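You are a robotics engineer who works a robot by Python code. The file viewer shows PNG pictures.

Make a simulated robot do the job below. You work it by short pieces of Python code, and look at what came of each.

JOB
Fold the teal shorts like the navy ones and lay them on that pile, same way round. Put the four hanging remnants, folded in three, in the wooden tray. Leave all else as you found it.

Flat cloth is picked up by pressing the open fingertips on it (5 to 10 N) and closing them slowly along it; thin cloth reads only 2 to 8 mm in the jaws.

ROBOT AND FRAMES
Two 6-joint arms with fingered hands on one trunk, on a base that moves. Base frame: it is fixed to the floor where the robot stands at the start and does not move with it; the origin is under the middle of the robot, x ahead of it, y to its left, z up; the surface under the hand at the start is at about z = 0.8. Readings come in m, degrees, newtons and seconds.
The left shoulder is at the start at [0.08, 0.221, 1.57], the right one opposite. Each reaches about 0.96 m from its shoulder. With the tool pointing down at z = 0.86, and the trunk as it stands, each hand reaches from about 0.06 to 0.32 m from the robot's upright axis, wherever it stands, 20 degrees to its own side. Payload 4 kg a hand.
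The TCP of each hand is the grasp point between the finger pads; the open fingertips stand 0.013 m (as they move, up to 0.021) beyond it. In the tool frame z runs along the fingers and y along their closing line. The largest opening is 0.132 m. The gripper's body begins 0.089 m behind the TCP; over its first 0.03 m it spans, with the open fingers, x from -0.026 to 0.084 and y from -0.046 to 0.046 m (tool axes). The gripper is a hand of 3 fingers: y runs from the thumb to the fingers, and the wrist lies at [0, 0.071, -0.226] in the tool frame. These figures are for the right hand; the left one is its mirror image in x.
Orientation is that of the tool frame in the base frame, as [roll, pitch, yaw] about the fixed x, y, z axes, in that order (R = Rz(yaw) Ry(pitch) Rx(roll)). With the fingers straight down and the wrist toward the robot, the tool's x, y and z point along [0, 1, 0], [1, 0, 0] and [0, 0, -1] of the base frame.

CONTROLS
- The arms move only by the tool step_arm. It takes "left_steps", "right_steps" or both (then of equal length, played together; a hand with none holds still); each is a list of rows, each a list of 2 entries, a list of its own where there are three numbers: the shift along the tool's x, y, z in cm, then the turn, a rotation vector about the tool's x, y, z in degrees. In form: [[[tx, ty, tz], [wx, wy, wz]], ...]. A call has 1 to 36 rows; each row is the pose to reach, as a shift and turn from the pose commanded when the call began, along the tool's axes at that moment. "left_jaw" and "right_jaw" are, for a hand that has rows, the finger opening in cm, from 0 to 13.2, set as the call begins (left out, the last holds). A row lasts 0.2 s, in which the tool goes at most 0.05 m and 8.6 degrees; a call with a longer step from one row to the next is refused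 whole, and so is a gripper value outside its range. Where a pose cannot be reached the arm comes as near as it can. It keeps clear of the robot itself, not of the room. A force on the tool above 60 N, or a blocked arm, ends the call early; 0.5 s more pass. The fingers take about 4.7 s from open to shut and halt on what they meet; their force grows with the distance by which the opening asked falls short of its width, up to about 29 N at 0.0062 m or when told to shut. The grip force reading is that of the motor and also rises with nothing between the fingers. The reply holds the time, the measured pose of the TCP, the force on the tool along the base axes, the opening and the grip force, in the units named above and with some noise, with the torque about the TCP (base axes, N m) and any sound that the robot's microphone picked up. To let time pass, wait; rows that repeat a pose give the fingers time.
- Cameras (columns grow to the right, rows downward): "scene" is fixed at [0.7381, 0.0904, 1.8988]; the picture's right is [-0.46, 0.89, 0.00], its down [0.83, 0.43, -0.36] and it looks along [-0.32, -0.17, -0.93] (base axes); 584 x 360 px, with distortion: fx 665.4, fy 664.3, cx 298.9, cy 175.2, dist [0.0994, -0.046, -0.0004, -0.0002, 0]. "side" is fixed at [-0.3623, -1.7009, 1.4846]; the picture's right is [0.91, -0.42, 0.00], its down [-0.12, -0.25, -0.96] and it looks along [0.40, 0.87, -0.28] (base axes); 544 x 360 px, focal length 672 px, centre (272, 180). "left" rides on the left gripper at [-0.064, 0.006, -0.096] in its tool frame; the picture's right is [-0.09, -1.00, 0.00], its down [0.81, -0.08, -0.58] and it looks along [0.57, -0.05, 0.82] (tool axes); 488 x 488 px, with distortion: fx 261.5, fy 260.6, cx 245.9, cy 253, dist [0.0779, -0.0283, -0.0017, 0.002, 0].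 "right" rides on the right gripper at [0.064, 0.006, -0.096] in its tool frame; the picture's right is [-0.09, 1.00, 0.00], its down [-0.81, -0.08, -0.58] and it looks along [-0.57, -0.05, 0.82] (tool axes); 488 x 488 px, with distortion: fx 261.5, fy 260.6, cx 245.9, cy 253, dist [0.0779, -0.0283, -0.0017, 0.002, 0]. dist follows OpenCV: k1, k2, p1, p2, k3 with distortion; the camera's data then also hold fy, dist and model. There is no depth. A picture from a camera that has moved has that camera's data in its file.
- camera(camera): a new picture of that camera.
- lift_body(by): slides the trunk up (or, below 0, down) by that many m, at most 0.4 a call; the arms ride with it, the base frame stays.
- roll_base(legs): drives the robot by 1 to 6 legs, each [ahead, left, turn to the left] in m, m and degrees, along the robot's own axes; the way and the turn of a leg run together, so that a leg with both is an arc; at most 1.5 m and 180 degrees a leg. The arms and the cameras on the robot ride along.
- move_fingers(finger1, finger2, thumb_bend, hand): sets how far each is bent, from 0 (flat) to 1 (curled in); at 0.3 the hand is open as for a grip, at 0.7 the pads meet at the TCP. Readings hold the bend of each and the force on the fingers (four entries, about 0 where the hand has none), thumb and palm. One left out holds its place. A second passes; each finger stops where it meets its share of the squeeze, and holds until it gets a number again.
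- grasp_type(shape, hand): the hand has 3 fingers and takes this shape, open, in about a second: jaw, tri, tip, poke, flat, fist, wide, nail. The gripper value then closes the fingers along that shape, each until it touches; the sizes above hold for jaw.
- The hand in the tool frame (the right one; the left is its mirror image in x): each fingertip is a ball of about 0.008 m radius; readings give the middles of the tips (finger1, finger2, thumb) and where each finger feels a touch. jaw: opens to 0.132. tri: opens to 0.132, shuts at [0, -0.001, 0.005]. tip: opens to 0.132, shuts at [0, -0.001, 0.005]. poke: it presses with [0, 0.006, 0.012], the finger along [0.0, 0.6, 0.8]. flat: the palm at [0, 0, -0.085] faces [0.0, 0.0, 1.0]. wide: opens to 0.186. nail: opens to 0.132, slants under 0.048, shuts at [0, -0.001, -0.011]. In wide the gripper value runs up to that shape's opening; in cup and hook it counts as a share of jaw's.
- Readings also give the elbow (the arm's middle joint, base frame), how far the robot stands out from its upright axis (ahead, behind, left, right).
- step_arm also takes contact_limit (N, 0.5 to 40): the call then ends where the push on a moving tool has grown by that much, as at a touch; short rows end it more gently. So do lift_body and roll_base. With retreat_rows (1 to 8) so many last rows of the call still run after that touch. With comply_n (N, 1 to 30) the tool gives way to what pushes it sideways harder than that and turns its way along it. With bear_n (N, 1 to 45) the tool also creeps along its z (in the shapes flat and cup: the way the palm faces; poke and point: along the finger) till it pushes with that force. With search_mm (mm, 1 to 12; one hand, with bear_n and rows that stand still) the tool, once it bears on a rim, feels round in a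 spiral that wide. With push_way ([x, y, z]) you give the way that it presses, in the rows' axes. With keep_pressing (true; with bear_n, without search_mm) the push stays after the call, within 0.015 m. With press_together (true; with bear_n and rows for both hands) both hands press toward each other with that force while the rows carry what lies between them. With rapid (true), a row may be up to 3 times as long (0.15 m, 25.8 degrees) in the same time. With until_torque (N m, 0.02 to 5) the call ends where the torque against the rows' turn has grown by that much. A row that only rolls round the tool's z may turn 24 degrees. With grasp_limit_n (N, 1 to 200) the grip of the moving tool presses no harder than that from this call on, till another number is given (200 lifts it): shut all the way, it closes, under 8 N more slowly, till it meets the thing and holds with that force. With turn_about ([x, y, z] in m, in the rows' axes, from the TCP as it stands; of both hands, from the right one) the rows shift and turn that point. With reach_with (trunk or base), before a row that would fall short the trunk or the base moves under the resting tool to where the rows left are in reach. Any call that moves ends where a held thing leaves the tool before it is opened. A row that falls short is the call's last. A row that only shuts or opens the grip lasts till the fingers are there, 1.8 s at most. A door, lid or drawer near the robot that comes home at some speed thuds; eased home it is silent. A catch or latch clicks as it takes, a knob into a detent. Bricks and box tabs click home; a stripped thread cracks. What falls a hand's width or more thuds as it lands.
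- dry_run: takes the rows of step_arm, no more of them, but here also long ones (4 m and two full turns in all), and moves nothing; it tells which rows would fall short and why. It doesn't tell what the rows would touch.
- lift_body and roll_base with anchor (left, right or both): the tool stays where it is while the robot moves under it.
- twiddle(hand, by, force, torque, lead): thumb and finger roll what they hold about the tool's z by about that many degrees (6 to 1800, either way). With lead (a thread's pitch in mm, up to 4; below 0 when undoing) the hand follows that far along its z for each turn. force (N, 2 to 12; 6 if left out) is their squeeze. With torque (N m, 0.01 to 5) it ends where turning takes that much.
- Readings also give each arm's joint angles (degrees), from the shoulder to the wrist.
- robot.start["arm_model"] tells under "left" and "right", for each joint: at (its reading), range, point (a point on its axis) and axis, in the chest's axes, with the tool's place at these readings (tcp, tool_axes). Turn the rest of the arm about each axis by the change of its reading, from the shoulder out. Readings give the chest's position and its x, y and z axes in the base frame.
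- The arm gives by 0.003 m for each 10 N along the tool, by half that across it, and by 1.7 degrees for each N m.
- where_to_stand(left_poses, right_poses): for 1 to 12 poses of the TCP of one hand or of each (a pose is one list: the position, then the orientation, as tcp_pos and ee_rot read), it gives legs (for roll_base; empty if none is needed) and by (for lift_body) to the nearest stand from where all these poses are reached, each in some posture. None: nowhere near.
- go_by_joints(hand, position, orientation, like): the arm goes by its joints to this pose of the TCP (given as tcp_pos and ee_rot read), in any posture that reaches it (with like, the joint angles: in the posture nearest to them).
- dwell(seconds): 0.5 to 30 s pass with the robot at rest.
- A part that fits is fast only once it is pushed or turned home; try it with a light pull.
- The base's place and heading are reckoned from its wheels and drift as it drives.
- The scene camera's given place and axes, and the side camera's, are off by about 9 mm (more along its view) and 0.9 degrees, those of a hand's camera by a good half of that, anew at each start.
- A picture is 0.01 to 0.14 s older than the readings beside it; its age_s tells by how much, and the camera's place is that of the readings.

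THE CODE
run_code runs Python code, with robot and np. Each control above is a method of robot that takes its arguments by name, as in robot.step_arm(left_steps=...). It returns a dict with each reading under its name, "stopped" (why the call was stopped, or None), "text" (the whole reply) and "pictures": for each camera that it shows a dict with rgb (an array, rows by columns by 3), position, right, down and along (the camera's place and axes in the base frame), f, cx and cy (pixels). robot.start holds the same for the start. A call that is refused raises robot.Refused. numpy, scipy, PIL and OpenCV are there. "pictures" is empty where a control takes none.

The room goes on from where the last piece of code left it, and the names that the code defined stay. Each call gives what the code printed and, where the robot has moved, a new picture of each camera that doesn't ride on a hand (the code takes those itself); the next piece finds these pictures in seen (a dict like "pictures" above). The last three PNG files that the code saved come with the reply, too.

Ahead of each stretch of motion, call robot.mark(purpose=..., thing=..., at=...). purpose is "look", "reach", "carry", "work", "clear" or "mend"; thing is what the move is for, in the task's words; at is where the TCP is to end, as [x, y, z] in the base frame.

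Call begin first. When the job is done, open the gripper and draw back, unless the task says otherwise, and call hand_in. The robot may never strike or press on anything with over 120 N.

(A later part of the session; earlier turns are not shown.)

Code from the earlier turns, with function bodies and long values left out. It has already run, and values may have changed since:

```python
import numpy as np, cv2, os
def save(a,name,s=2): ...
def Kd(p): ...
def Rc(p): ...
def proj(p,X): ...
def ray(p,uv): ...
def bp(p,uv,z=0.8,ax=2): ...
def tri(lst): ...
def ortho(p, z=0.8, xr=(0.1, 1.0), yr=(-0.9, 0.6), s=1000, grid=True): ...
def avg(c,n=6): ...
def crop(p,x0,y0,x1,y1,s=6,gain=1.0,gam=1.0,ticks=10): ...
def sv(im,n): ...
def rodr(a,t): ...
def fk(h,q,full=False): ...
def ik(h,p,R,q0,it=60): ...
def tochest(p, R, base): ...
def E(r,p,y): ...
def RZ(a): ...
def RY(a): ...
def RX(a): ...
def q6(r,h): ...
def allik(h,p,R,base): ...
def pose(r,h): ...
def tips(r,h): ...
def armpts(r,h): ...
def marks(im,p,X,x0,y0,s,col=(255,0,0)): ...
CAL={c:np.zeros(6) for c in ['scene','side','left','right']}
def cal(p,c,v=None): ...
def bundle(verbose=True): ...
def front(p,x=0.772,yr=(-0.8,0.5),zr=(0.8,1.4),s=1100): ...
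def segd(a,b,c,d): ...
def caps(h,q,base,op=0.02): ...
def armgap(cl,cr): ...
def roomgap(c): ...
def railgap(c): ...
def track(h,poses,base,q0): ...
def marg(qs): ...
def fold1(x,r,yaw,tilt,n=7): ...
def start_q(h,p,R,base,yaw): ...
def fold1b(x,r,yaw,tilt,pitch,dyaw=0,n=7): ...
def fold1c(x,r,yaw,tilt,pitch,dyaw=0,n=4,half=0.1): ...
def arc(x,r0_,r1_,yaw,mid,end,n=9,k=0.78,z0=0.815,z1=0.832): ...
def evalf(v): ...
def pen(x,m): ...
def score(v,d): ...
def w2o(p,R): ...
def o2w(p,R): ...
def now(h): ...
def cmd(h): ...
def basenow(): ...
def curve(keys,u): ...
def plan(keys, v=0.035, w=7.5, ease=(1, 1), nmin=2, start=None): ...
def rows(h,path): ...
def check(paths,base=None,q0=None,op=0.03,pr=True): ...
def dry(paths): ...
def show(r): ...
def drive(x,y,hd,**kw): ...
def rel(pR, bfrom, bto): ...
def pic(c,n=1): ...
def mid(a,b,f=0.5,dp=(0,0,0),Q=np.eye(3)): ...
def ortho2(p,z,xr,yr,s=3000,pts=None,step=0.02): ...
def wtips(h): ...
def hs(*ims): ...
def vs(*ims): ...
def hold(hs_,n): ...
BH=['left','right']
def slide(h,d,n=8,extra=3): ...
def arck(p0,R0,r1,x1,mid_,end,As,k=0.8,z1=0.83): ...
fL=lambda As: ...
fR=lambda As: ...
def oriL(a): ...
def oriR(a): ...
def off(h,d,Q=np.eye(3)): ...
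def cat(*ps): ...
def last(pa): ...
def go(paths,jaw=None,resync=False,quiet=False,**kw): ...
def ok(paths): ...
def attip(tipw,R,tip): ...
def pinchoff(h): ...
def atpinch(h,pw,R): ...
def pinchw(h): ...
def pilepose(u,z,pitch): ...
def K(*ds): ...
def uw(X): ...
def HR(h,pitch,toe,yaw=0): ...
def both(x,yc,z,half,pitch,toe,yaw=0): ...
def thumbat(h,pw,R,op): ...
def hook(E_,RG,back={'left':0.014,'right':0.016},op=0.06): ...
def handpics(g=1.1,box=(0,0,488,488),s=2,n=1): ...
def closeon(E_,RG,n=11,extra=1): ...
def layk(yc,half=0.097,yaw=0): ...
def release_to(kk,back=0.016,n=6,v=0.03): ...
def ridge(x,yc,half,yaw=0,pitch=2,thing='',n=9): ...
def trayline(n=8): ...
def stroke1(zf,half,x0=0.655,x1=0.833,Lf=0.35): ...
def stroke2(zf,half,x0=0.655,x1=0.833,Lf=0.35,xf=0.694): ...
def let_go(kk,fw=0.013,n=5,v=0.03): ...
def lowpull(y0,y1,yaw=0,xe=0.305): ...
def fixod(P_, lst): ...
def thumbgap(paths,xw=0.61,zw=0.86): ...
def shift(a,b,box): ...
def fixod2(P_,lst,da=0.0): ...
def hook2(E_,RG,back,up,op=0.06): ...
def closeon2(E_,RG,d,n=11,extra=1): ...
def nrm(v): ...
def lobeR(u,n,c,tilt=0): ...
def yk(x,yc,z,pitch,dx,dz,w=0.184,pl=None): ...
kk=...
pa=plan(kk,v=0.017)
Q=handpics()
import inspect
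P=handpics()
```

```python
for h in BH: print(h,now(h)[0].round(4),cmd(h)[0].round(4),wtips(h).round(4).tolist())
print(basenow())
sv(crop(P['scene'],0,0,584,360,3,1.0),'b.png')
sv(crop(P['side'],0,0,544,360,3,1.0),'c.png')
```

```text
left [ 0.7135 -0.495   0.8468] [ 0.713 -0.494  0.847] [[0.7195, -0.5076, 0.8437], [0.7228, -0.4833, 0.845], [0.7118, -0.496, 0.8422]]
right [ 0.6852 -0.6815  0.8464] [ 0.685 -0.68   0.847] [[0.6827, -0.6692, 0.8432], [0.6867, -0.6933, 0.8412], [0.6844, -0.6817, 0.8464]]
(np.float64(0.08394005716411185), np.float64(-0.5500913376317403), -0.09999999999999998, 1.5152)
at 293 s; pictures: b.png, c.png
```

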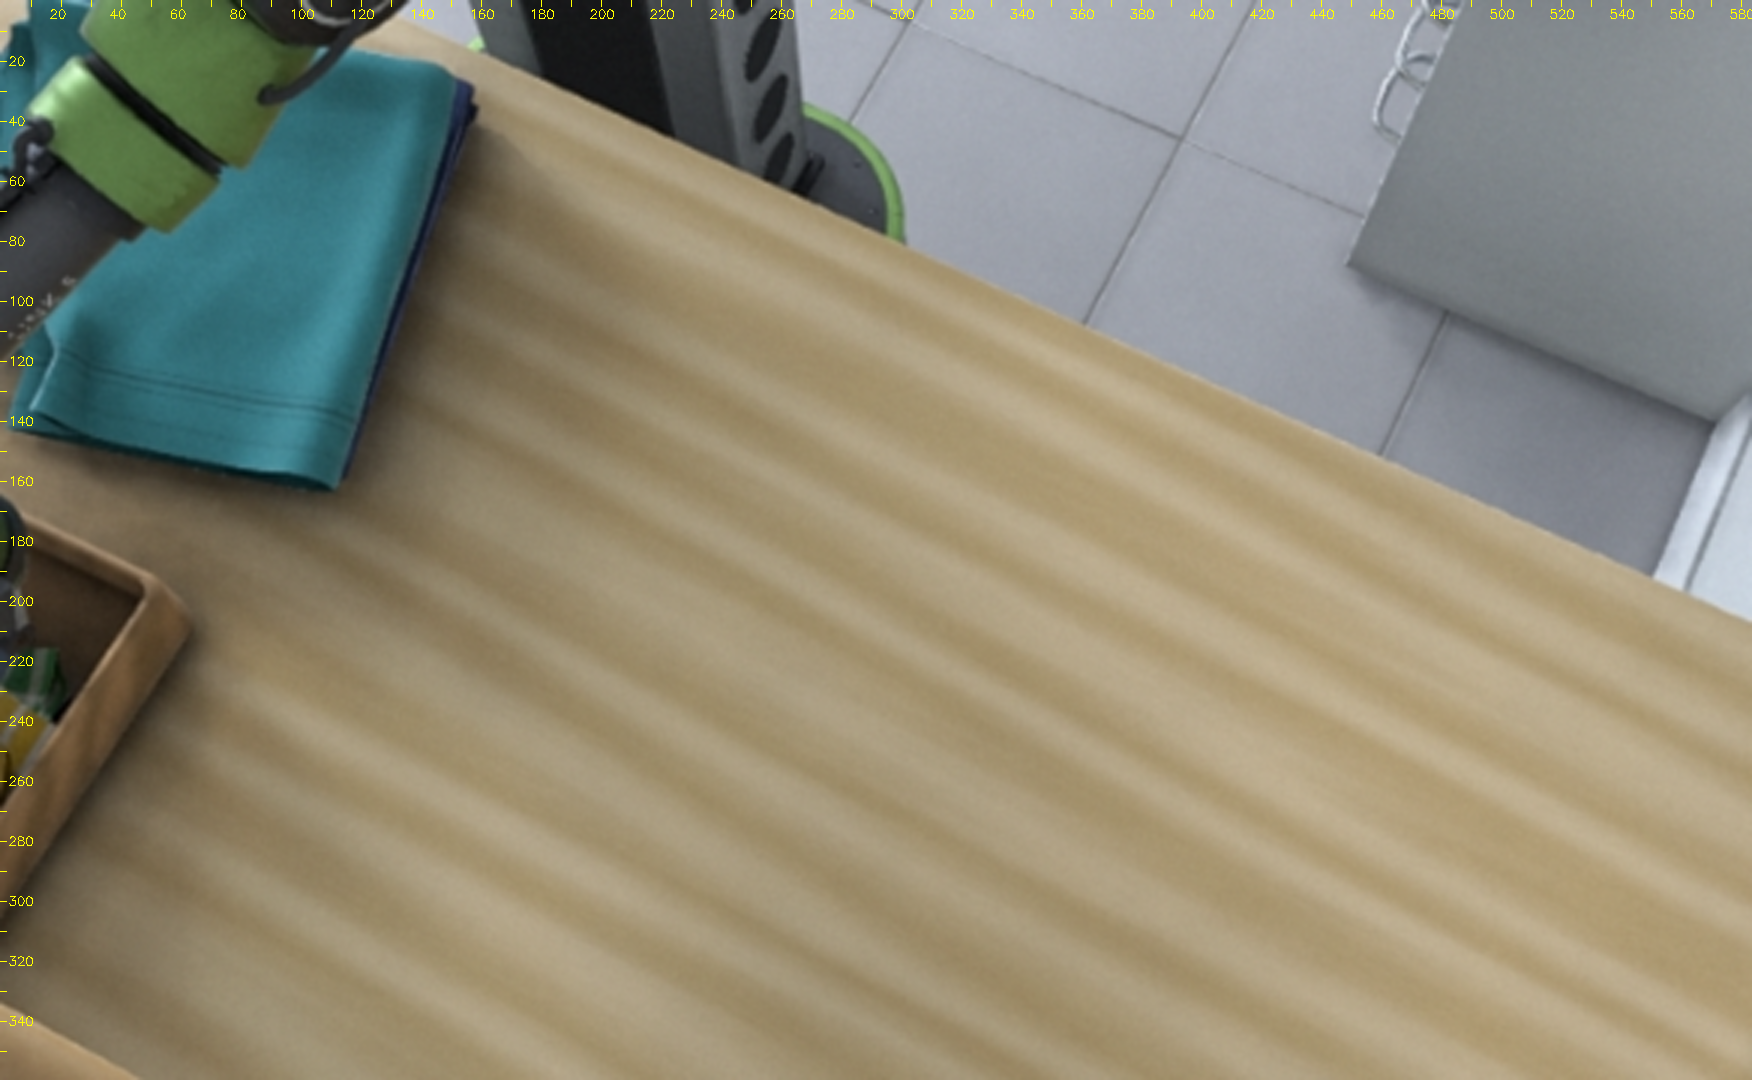

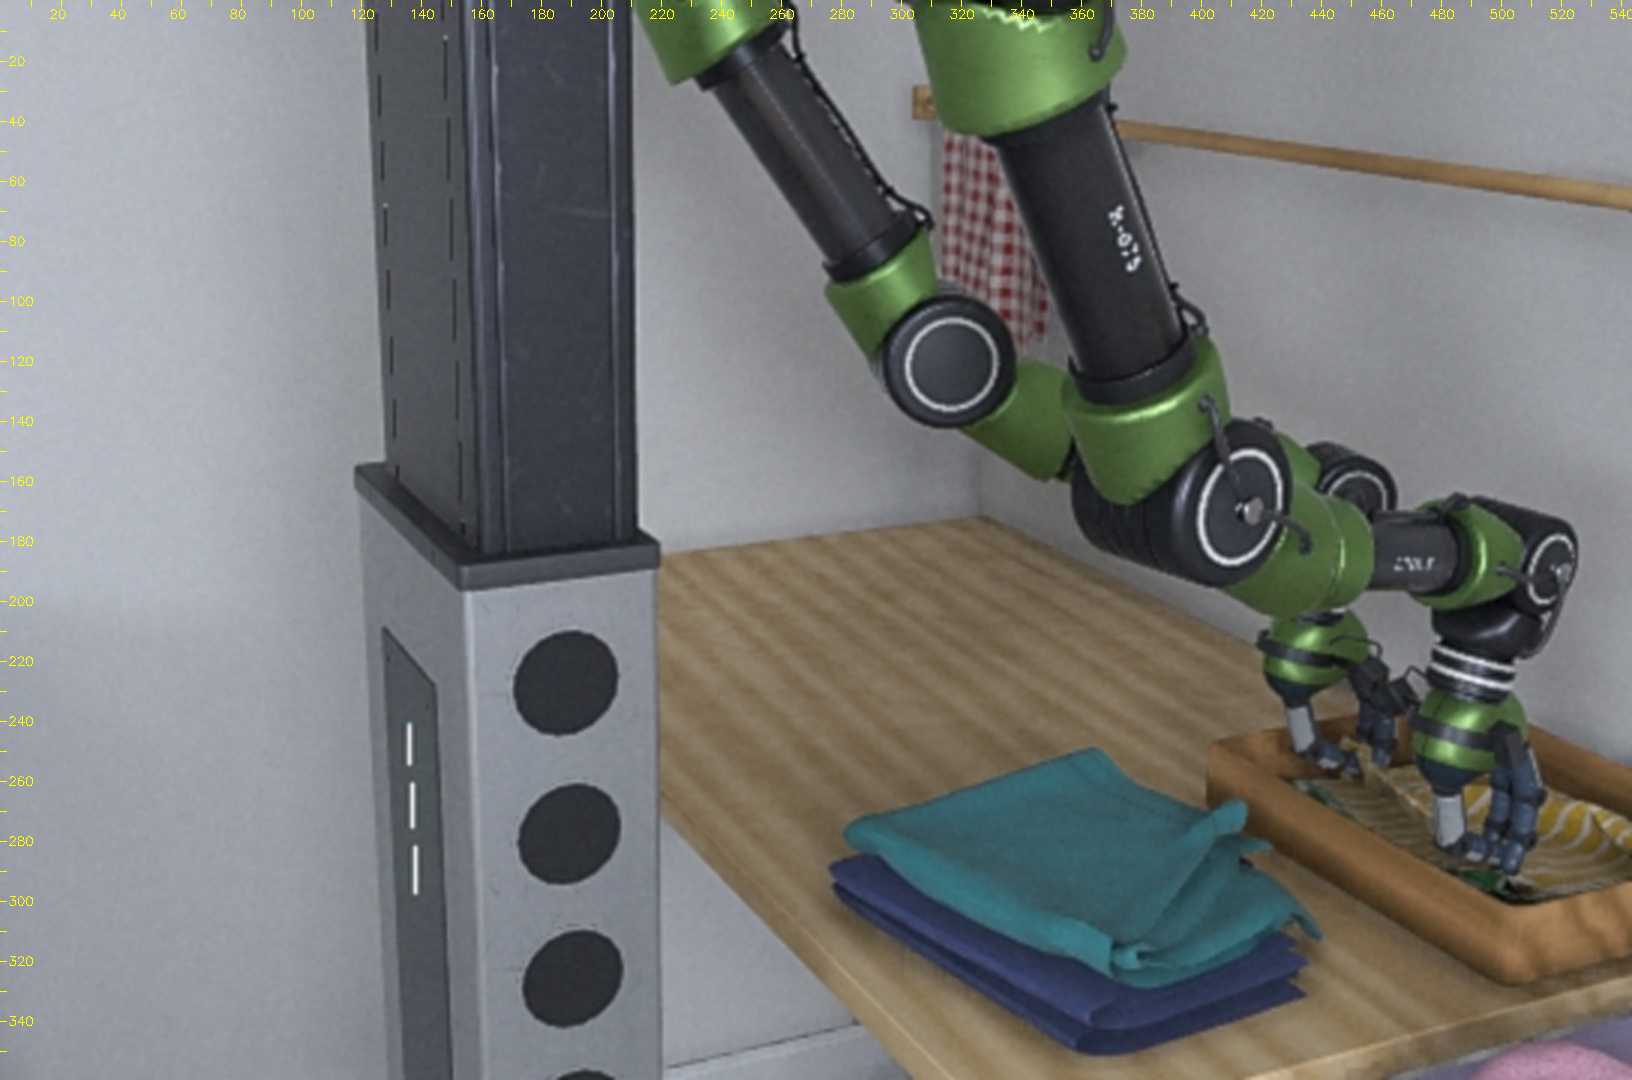

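```python
k1=yk(0.672,-0.587,0.845,17,0.024,0.001,w=0.185,pl=22)
pa=plan(K(k1),v=0.008,w=3)
check(pa); print(ok(pa),len(pa['left']),thumbgap(pa,0.605))
sv(hs(ortho2(P['left'],0.83,(0.60,0.89),(-0.76,-0.43),s=2800),ortho2(P['right'],0.83,(0.60,0.89),(-0.76,-0.43),s=2800)),'b.png')
```

```text
left n 5 err 0.0002 margin 23 |q5|min 88 elbow min 45 max dq 2 end [-18.0, 30.0, 45.0, 4.0, -92.0, 12.0]
right n 5 err 0.0002 margin 14 |q5|min 96 elbow min 53 max dq 2 end [-10.0, 25.0, 53.0, 2.0, -101.0, 5.0]
armgap 0.012 room 0.102 rail 0.027
True 5 0.019327057320543708
at 293 s; pictures: scene, side, b.png
```

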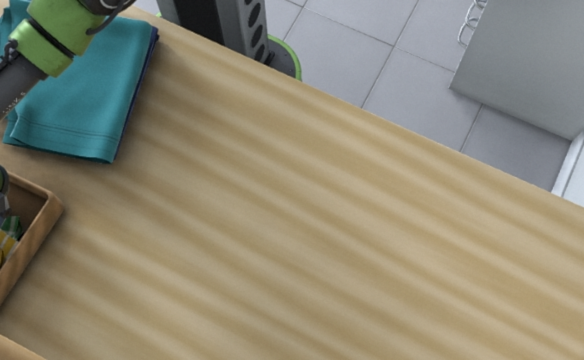

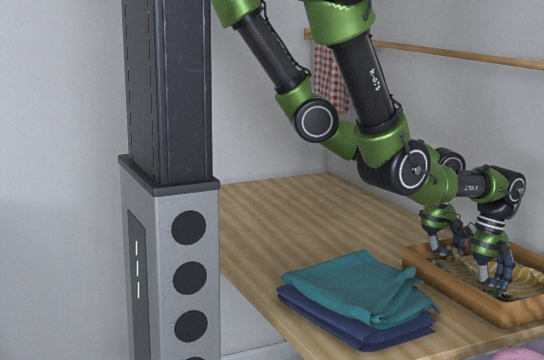

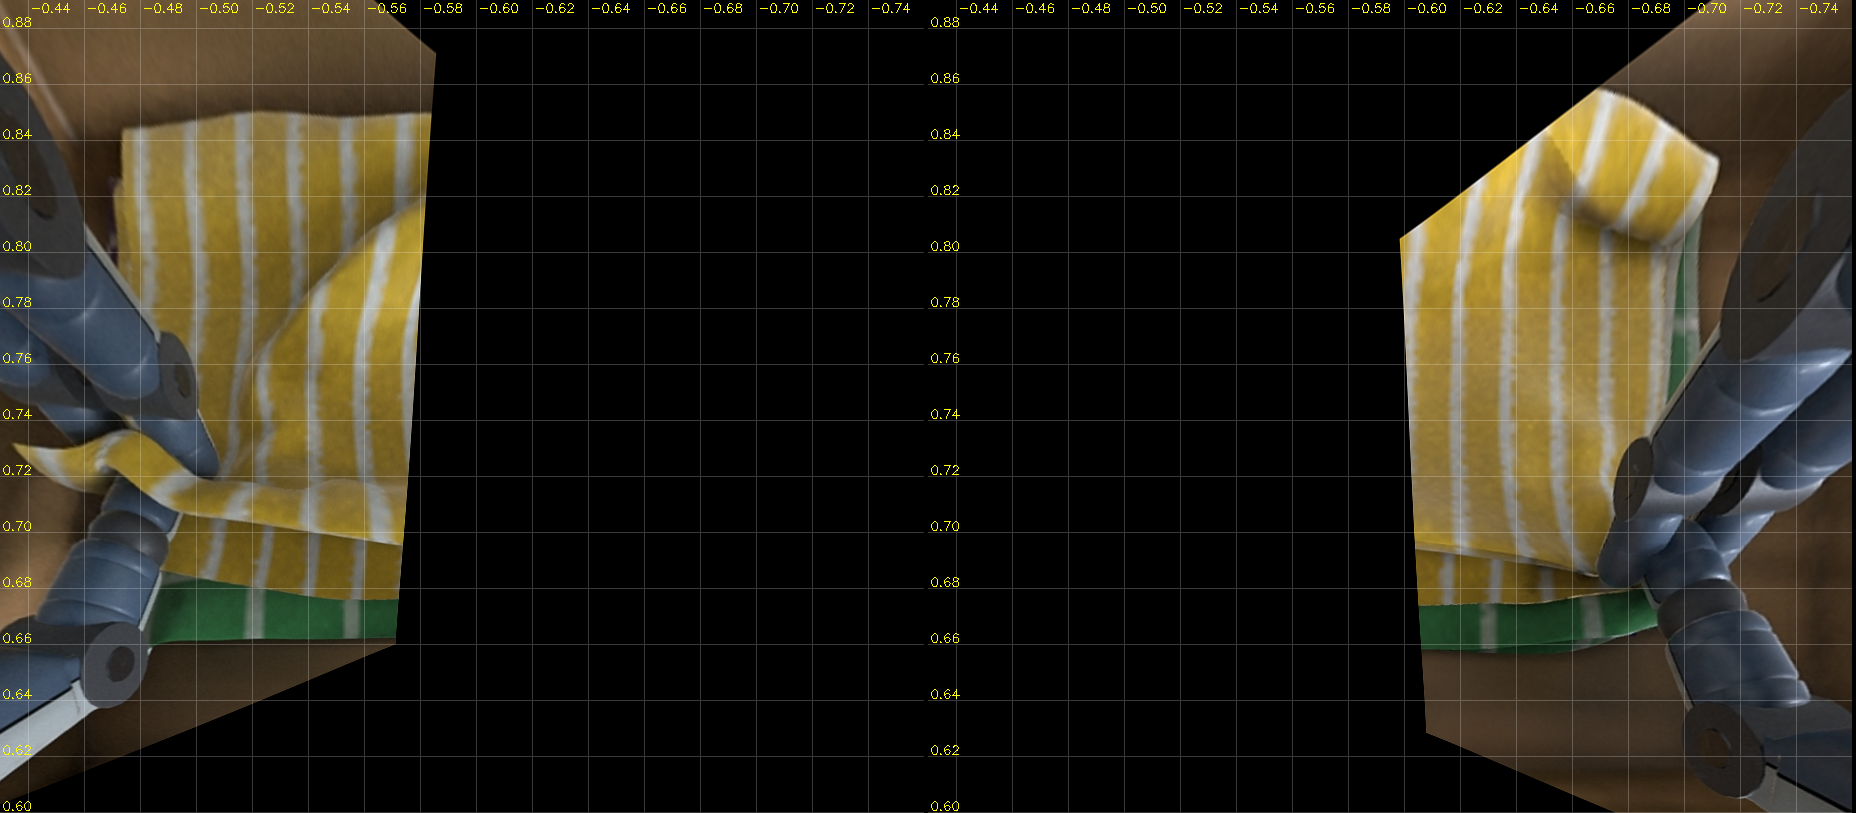

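```python
robot.mark(purpose='work',thing='yellow remnant',at=[0.684,-0.587,0.845])
go(pa)
P=handpics()
sv(hs(ortho2(P['left'],0.83,(0.60,0.89),(-0.76,-0.43),s=2800),ortho2(P['right'],0.83,(0.60,0.89),(-0.76,-0.43),s=2800)),'b.png')
```

```text
t 294.3 stopped None base [0.0657, -0.5619, -1.0] chest z 1.5152
  left [0.697, -0.4952, 0.8461] [158.0, -0.1, 84.2] F [2.1, 0.5, 0.6] w 0.0 gf 28.3 ff [0.0, 0.0, 0.0, 0.0, 0.0, 0.0] tips [[-0.012, 0.0048, 0.0061], [0.0125, 0.0065, 0.0055], [-0.0011, -0.0036, 0.0033]] q [-18.0, 29.0, 47.0, 4.0, -93.0, 13.0]
  right [0.673, -0.6806, 0.8442] [162.8, -0.1, 93.8] F [-0.5, -0.8, 0.3] w 0.0 gf 29.1 ff [0.0, 0.0, 0.0, 0.0, 0.1, 0.0] tips [[0.0124, -0.0026, 0.0023], [-0.0119, -0.0016, 0.005], [-0.0002, -0.0007, -0.0003]] q [-10.0, 24.0, 55.0, 2.0, -101.0, 5.0]
   ["left joints allow a turn about the tool's z of: [180.0, -150.0]", "right joints allow a turn about the tool's z of: [160.0, -170.0]"]
at 294 s; pictures: scene, side, a.png, b.png
```

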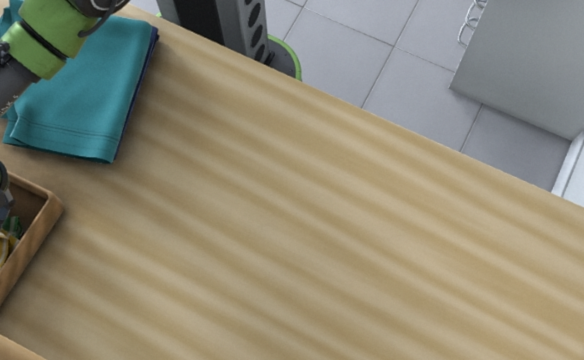

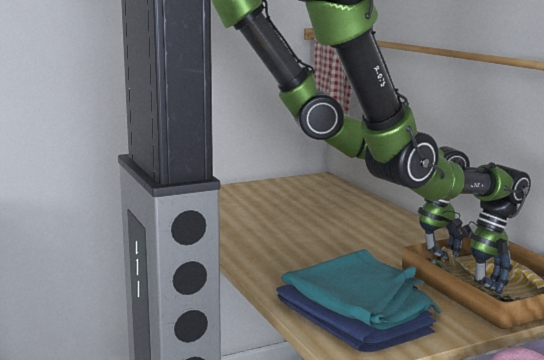

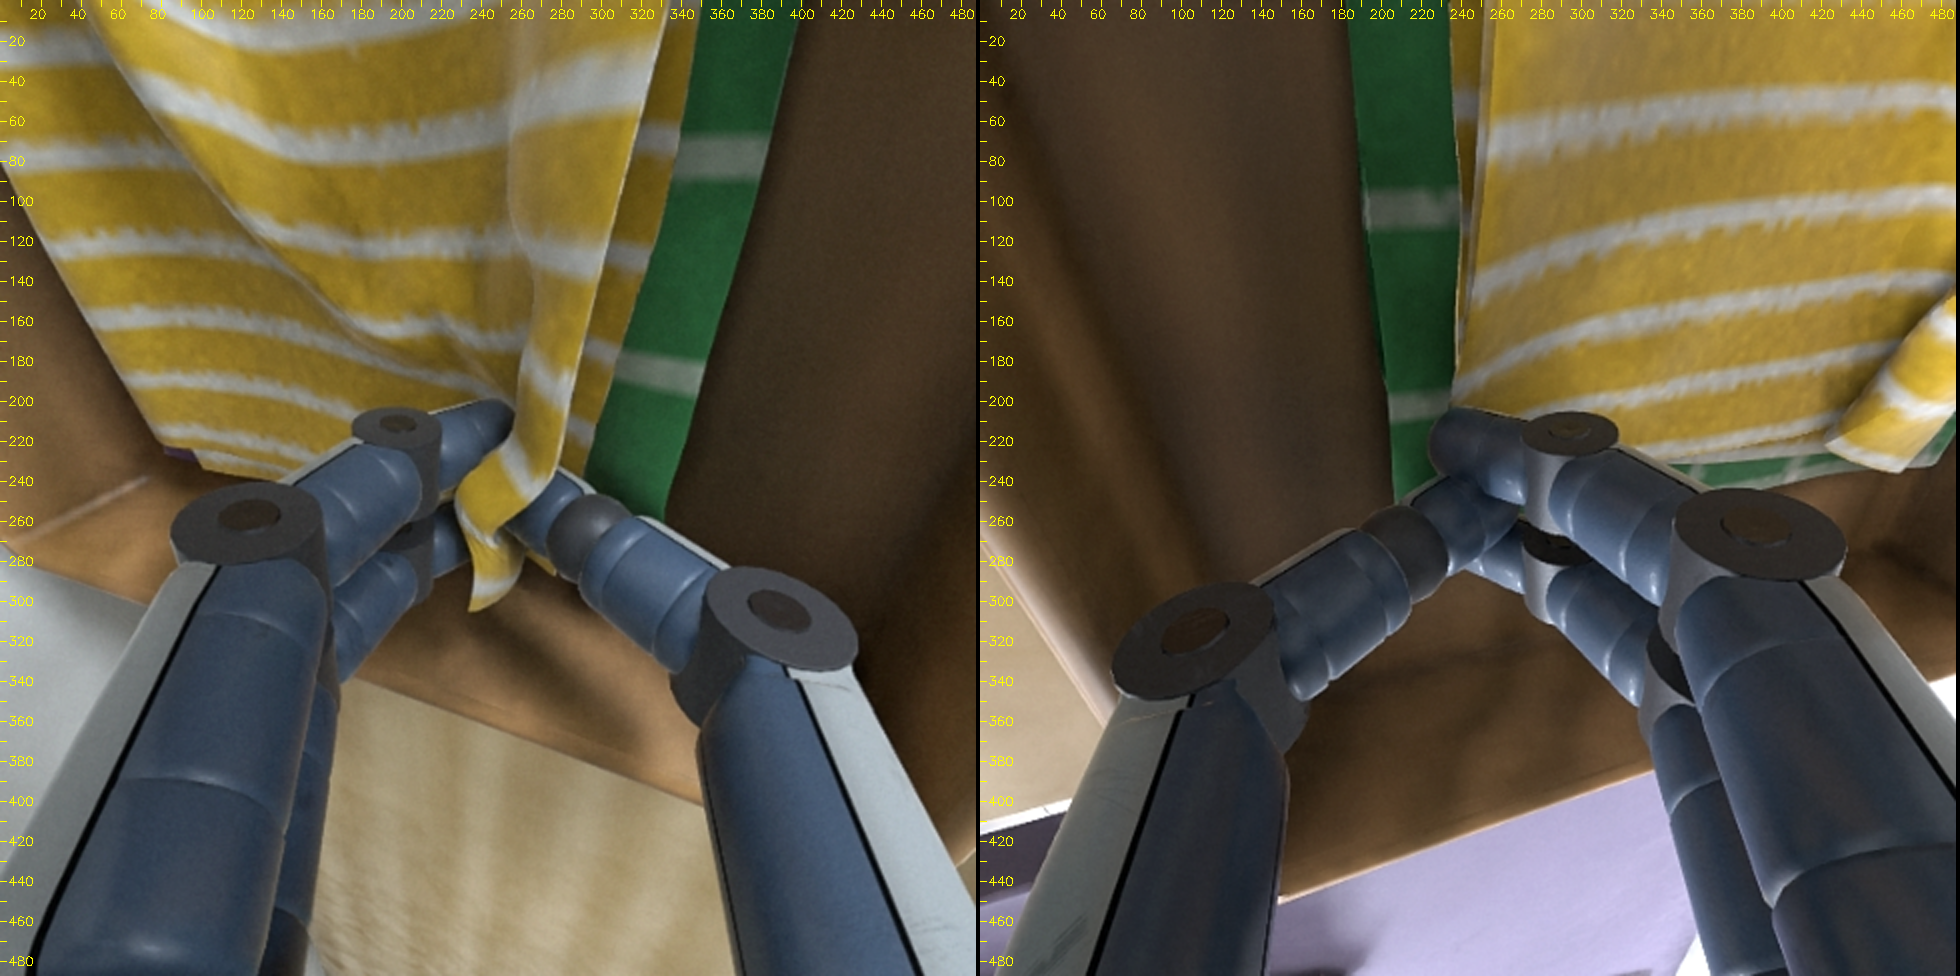

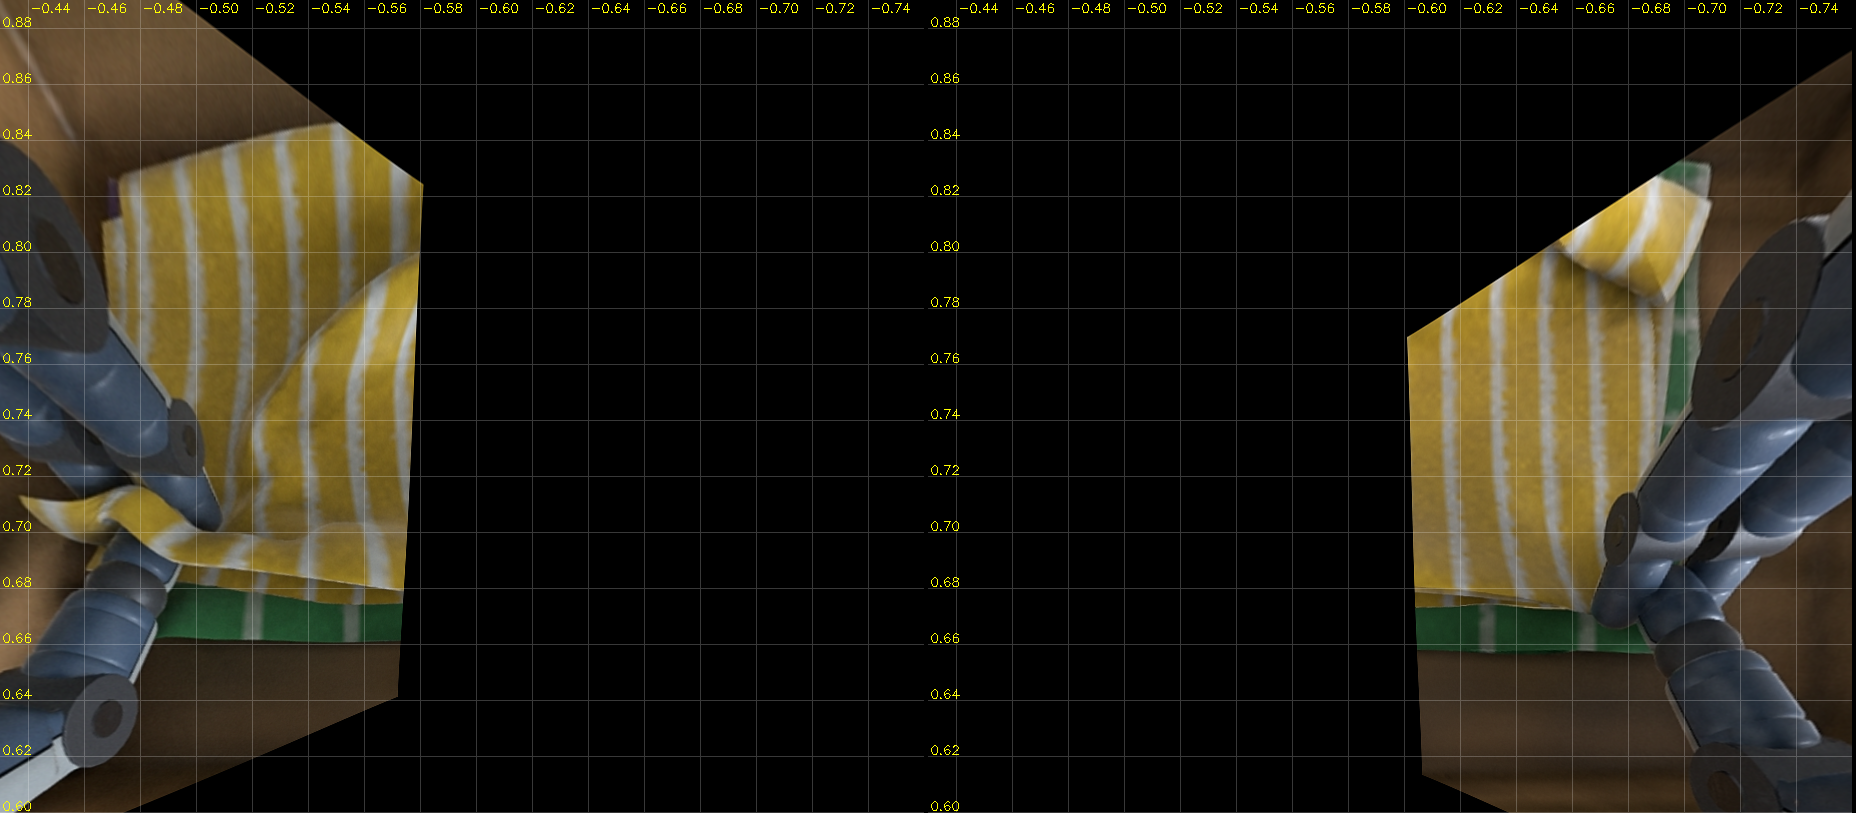

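```python
def LRk(l,r,toe=5):
    return {'left':(np.array(l[:3]),HR('left',l[3],toe)),'right':(np.array(r[:3]),HR('right',r[3],toe))}
def thumbgap2(paths,xw=0.605,zw=0.86,dy=0.012):
    pts=np.array([[0,-0.048-dy*0.4,-0.059],[0,-0.044-dy*0.7,-0.045],[0,-0.033-dy,-0.023],[0,-0.022-dy,-0.008],[0,-0.037,-0.084]])
    out={}
    for h in paths:
        out[h]=[round(float(np.min(np.hypot(np.maximum((p+pts@R.T)[:,0]-xw,0),np.maximum((p+pts@R.T)[:,2]-zw,0)))),3) for p,R in paths[h]]
    return out
a=plan(K(LRk([0.697,-0.494,0.849,17],[0.685,-0.680,0.850,16])),v=0.01,w=1.6,ease=(0,0),nmin=5)
b=plan(K(LRk([0.678,-0.493,0.855,13],[0.686,-0.681,0.866,16]),LRk([0.662,-0.492,0.867,13],[0.686,-0.683,0.885,19]),LRk([0.668,-0.487,0.905,26],[0.686,-0.686,0.915,28],4),both(0.685,-0.585,0.955,0.104,42,3),both(0.672,-0.572,1.0,0.108,60,8)),start=last(a),v=0.022,w=7,ease=(1,1))
pa=cat(a,b); check(pa); print(ok(pa),len(a['left']),len(pa['left'])); print(thumbgap2(pa))
```

```text
left n 16 err 0.0002 margin 9 |q5|min 82 elbow min 35 max dq 13 end [-18.0, -2.0, 104.0, -3.0, -82.0, 10.0]
right n 16 err 0.0001 margin 9 |q5|min 82 elbow min 48 max dq 10 end [-11.0, -4.0, 106.0, -1.0, -82.0, 3.0]
armgap 0.010 room 0.107 rail 0.005
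True 5 16
{'left': [0.028, 0.029, 0.031, 0.032, 0.033, 0.031, 0.022, 0.024, 0.036, 0.051, 0.068, 0.084, 0.097, 0.107, 0.113, 0.115], 'right': [0.015, 0.018, 0.02, 0.023, 0.026, 0.03, 0.037, 0.047, 0.056, 0.064, 0.074, 0.085, 0.096, 0.106, 0.112, 0.115]}
at 294 s; pictures: scene, side
```

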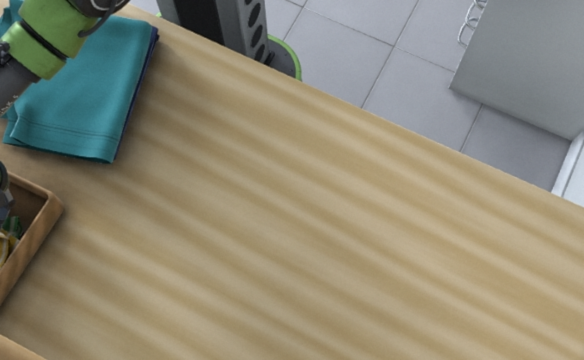

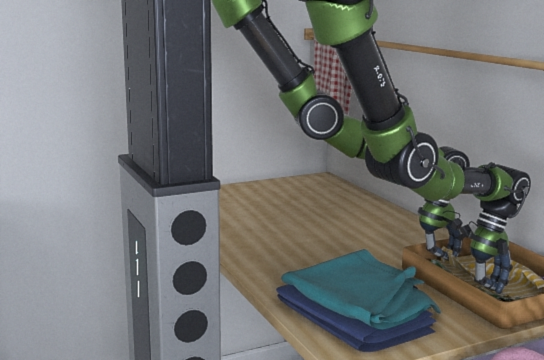

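```python
Q=check(pa,pr=False)
for h in BH: print(h,[round(railgap(caps(h,q,basenow(),0.03)),3) for q in Q[h]])
print([round(armgap(caps('left',a_,basenow(),0.03),caps('right',b_,basenow(),0.03)),3) for a_,b_ in zip(Q['left'],Q['right'])])
```

```text
left [np.float64(0.023), np.float64(0.019), np.float64(0.015), np.float64(0.01), np.float64(0.006), np.float64(0.005), np.float64(0.013), np.float64(0.027), np.float64(0.052), np.float64(0.076), np.float64(0.092), np.float64(0.082), np.float64(0.065), np.float64(0.056), np.float64(0.055), np.float64(0.055)]
right [np.float64(0.028), np.float64(0.025), np.float64(0.021), np.float64(0.018), np.float64(0.014), np.float64(0.014), np.float64(0.014), np.float64(0.03), np.float64(0.048), np.float64(0.067), np.float64(0.088), np.float64(0.081), np.float64(0.066), np.float64(0.058), np.float64(0.056), np.float64(0.055)]
[np.float64(0.011), np.float64(0.011), np.float64(0.011), np.float64(0.01), np.float64(0.01), np.float64(0.01), np.float64(0.013), np.float64(0.019), np.float64(0.023), np.float64(0.027), np.float64(0.029), np.float64(0.032), np.float64(0.038), np.float64(0.048), np.float64(0.057), np.float64(0.061)]
at 294 s; pictures: none, as the robot has not moved
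```

```python
robot.mark(purpose='clear',thing='yellow remnant',at=[0.672,-0.572,1.0])
go(pa,jaw=2.6)
P=handpics()
sv(hs(ortho2(P['left'],0.83,(0.58,0.89),(-0.78,-0.43),s=2600),ortho2(P['right'],0.83,(0.58,0.89),(-0.78,-0.43),s=2600)),'b.png')
sv(crop(P['side'],390,220,544,340,10,1.1),'c.png')
```

```text
t 298.0 stopped None base [0.0657, -0.5619, -1.0] chest z 1.5152
  left [0.6724, -0.4648, 0.9997] [120.0, -0.1, 81.4] F [3.8, 0.8, 0.2] w 0.0272 gf 0.0 ff [0.0, 0.0, 0.0, 0.0, 0.1, 0.0] tips [[-0.0118, 0.02, 0.0058], [0.0116, 0.0213, 0.0049], [-0.0003, -0.0217, 0.0043]] q [-18.0, -2.0, 104.0, -4.0, -82.0, 10.0]
  right [0.6731, -0.6815, 0.9994] [120.2, -0.1, 97.0] F [-3.8, -0.2, 2.2] w 0.0272 gf 0.1 ff [0.0, 0.1, 0.1, 0.0, 0.0, 0.0] tips [[0.0122, 0.0212, 0.004], [-0.0123, 0.02, 0.0054], [0.0002, -0.0216, 0.0036]] q [-11.0, -4.0, 106.0, -1.0, -82.0, 3.0]
   ["left joints allow a turn about the tool's z of: [180.0, -150.0]", "right joints allow a turn about the tool's z of: [160.0, -170.0]"]
at 298 s; pictures: scene, side, a.png, b.png, c.png
```

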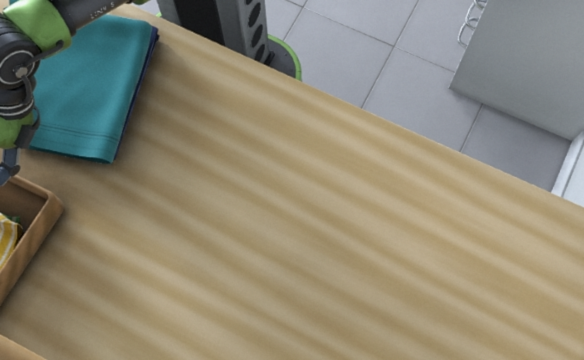

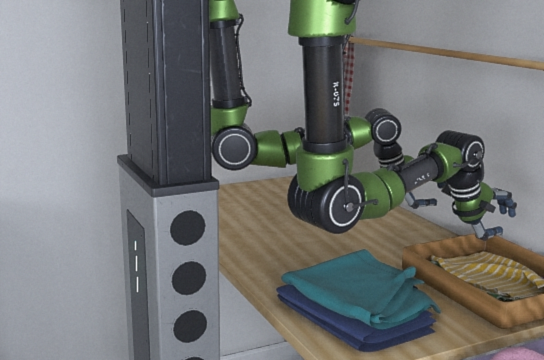

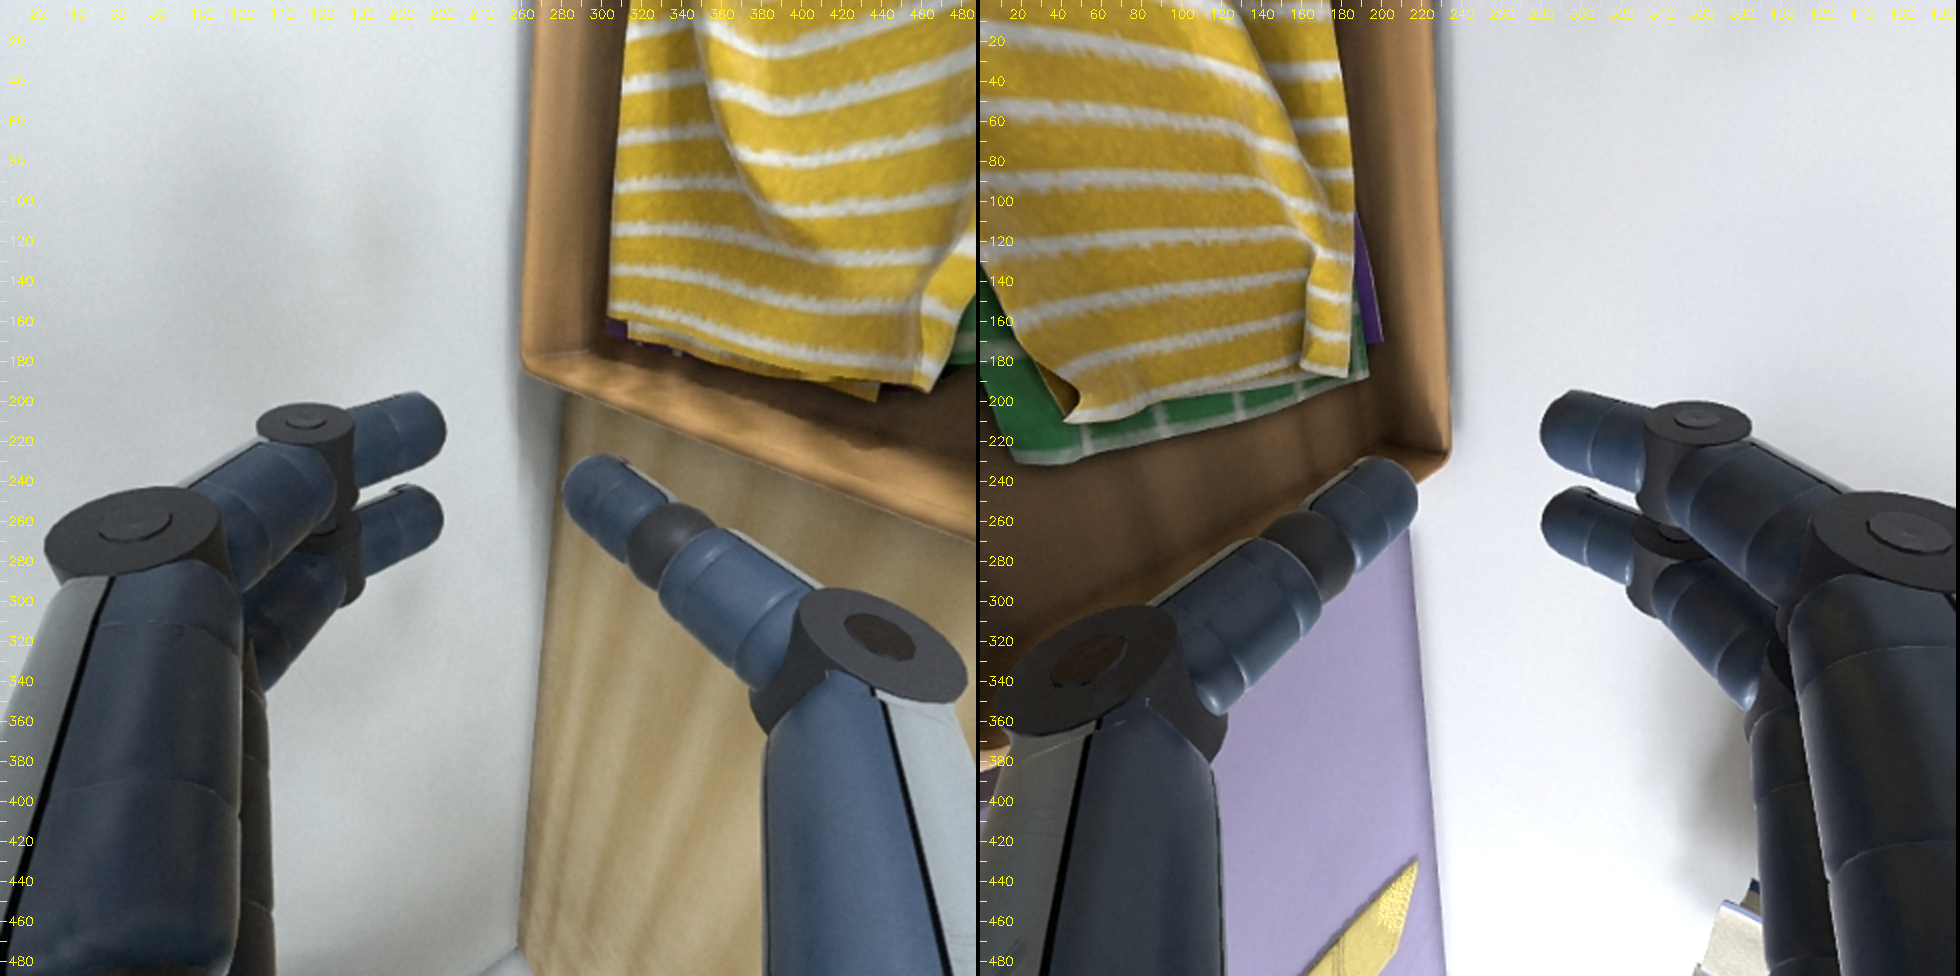

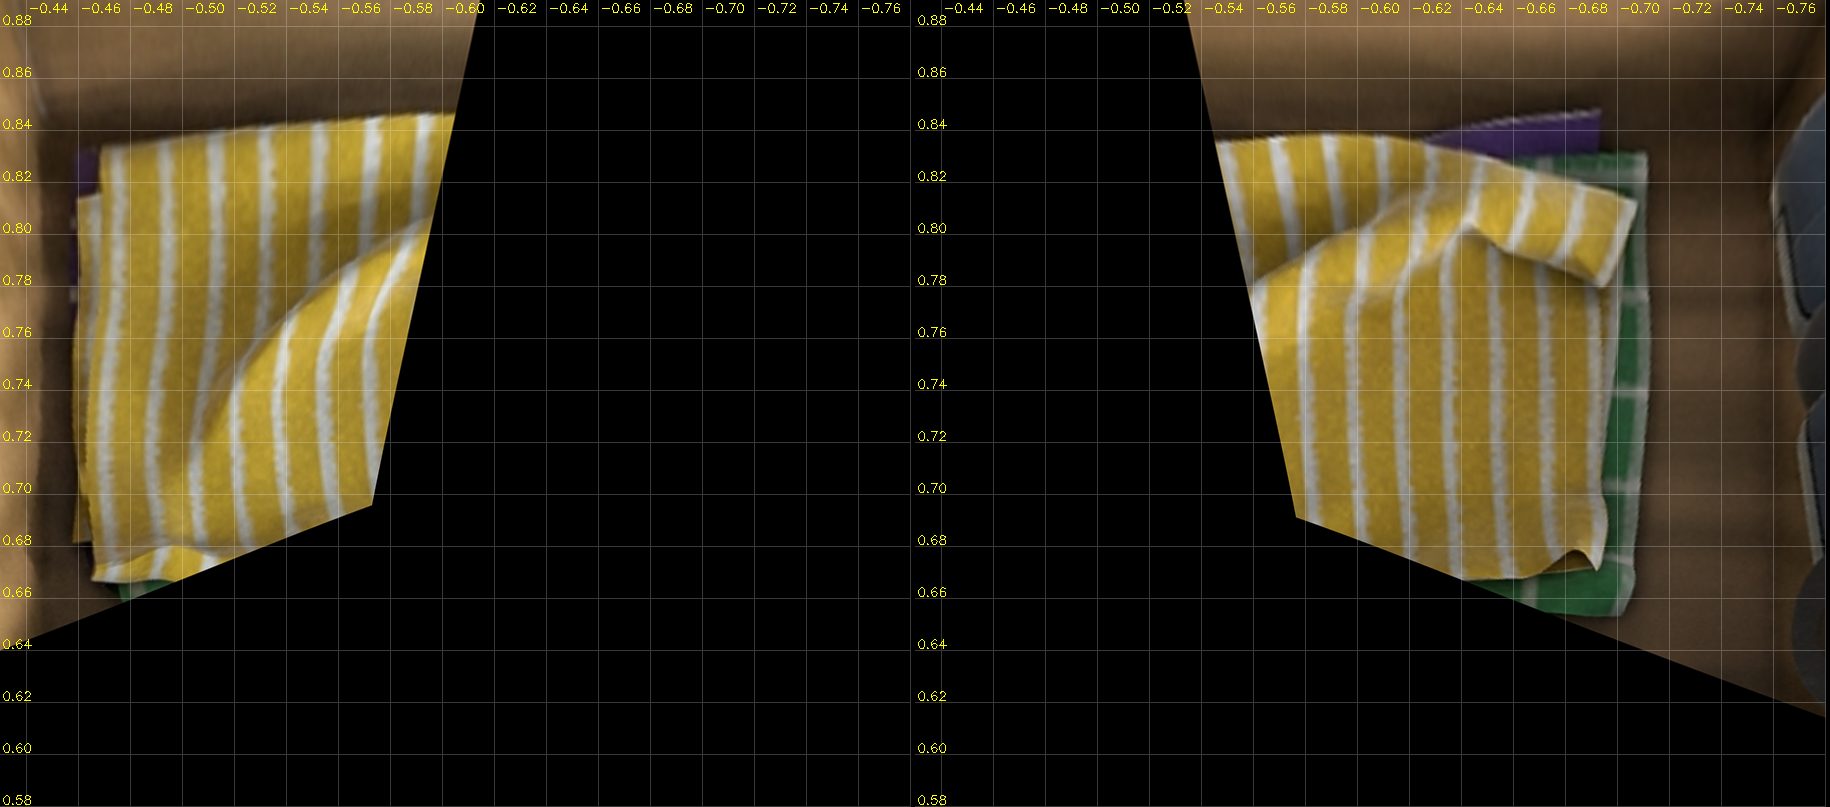

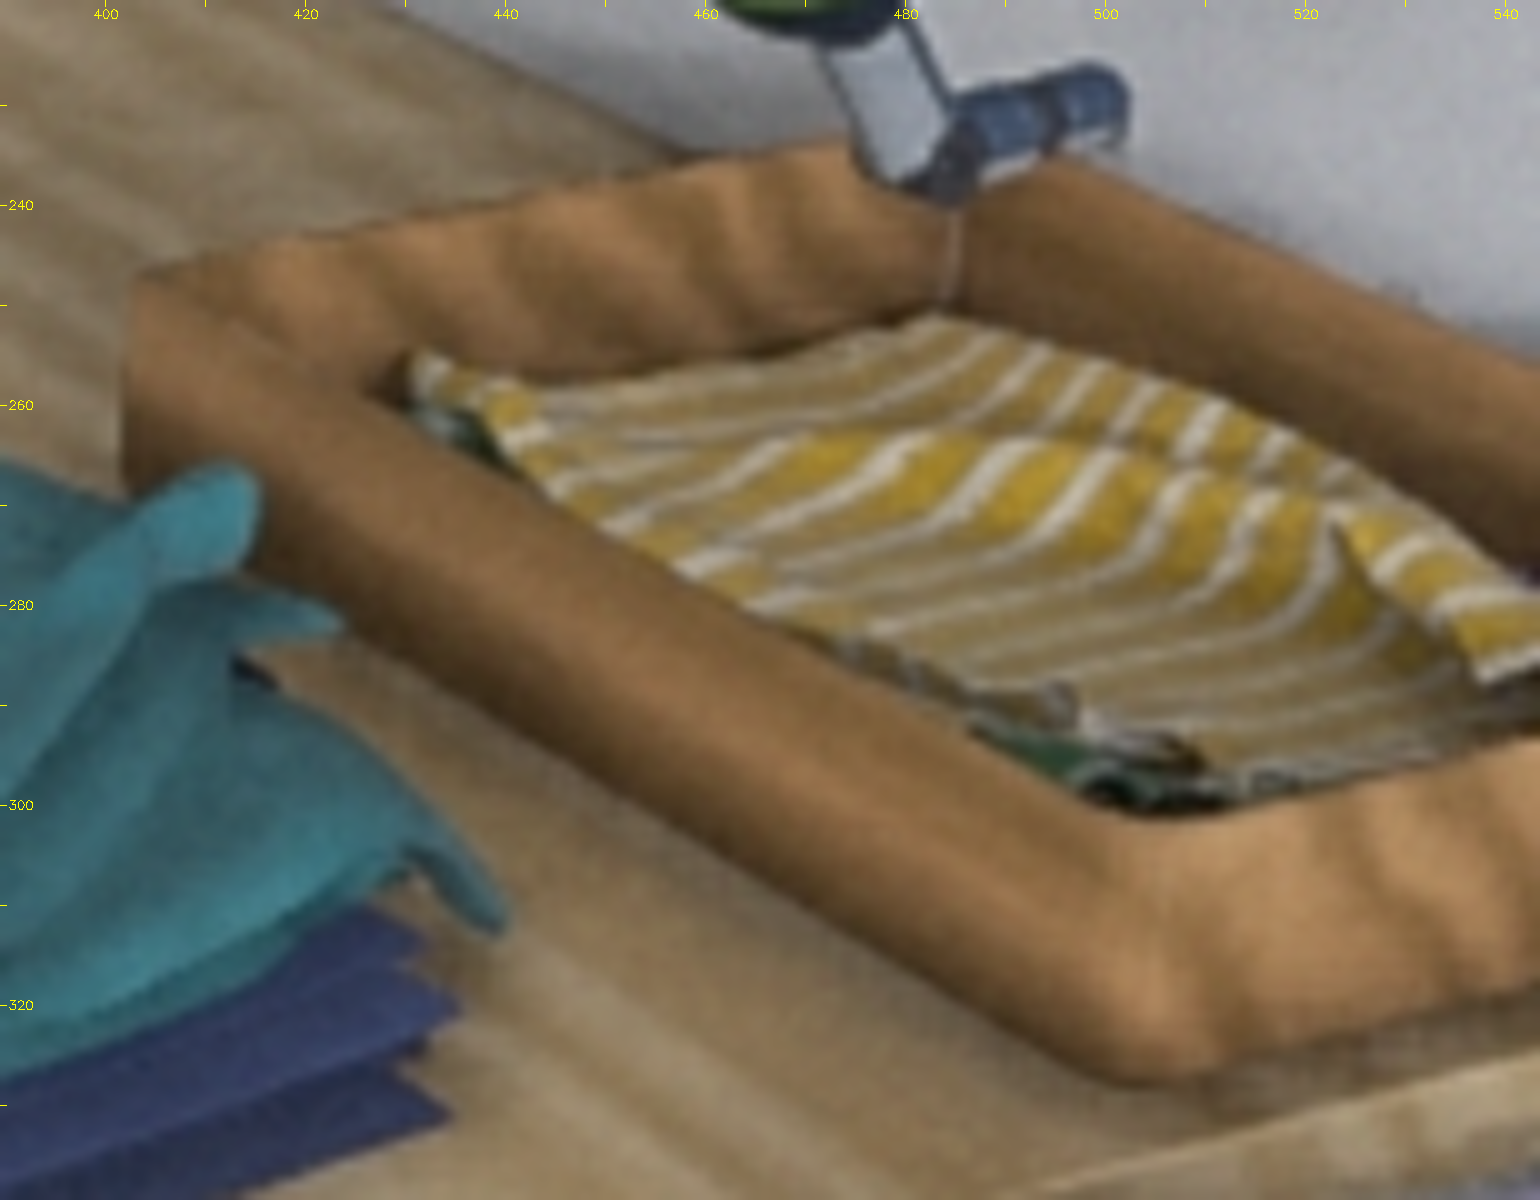

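```python
P={c:pic(c,4) for c in CAL}; PY=P
sv(hs(crop(P['left'],280,0,488,220,4,1.1),crop(P['right'],0,0,250,250,4,1.1)),'a.png')
print(tri([(P['right'],(160,183)),(P['side'],(537,287.5))]))
print(tri([(P['right'],(165,127)),(P['side'],(523,271))]))
print(tri([(P['right'],(42,210)),(P['side'],(508,294))]))
print(tri([(P['left'],(466,195)),(P['side'],(431.5,255))]))
print(tri([(P['left'],(303,158)),(P['side'],(482.5,251))]))
print(P['left']['position'],P['right']['position'])
```

```text
(array([ 0.78539469, -0.69663478,  0.82253772]), [0.001, 0.001])
(array([ 0.79105578, -0.64400946,  0.839845  ]), [0.0008, 0.0008])
(array([ 0.68188145, -0.69943734,  0.8247016 ]), [0.0095, 0.0095])
(array([ 0.66401541, -0.46762518,  0.83647804]), [0.0005, 0.0005])
(array([ 0.83786973, -0.46526833,  0.81965188]), [0.0049, 0.0049])
[ 0.58352042 -0.51695652  1.05516395] [ 0.58744899 -0.63173146  1.04933371]
at 298 s; pictures: a.png
```

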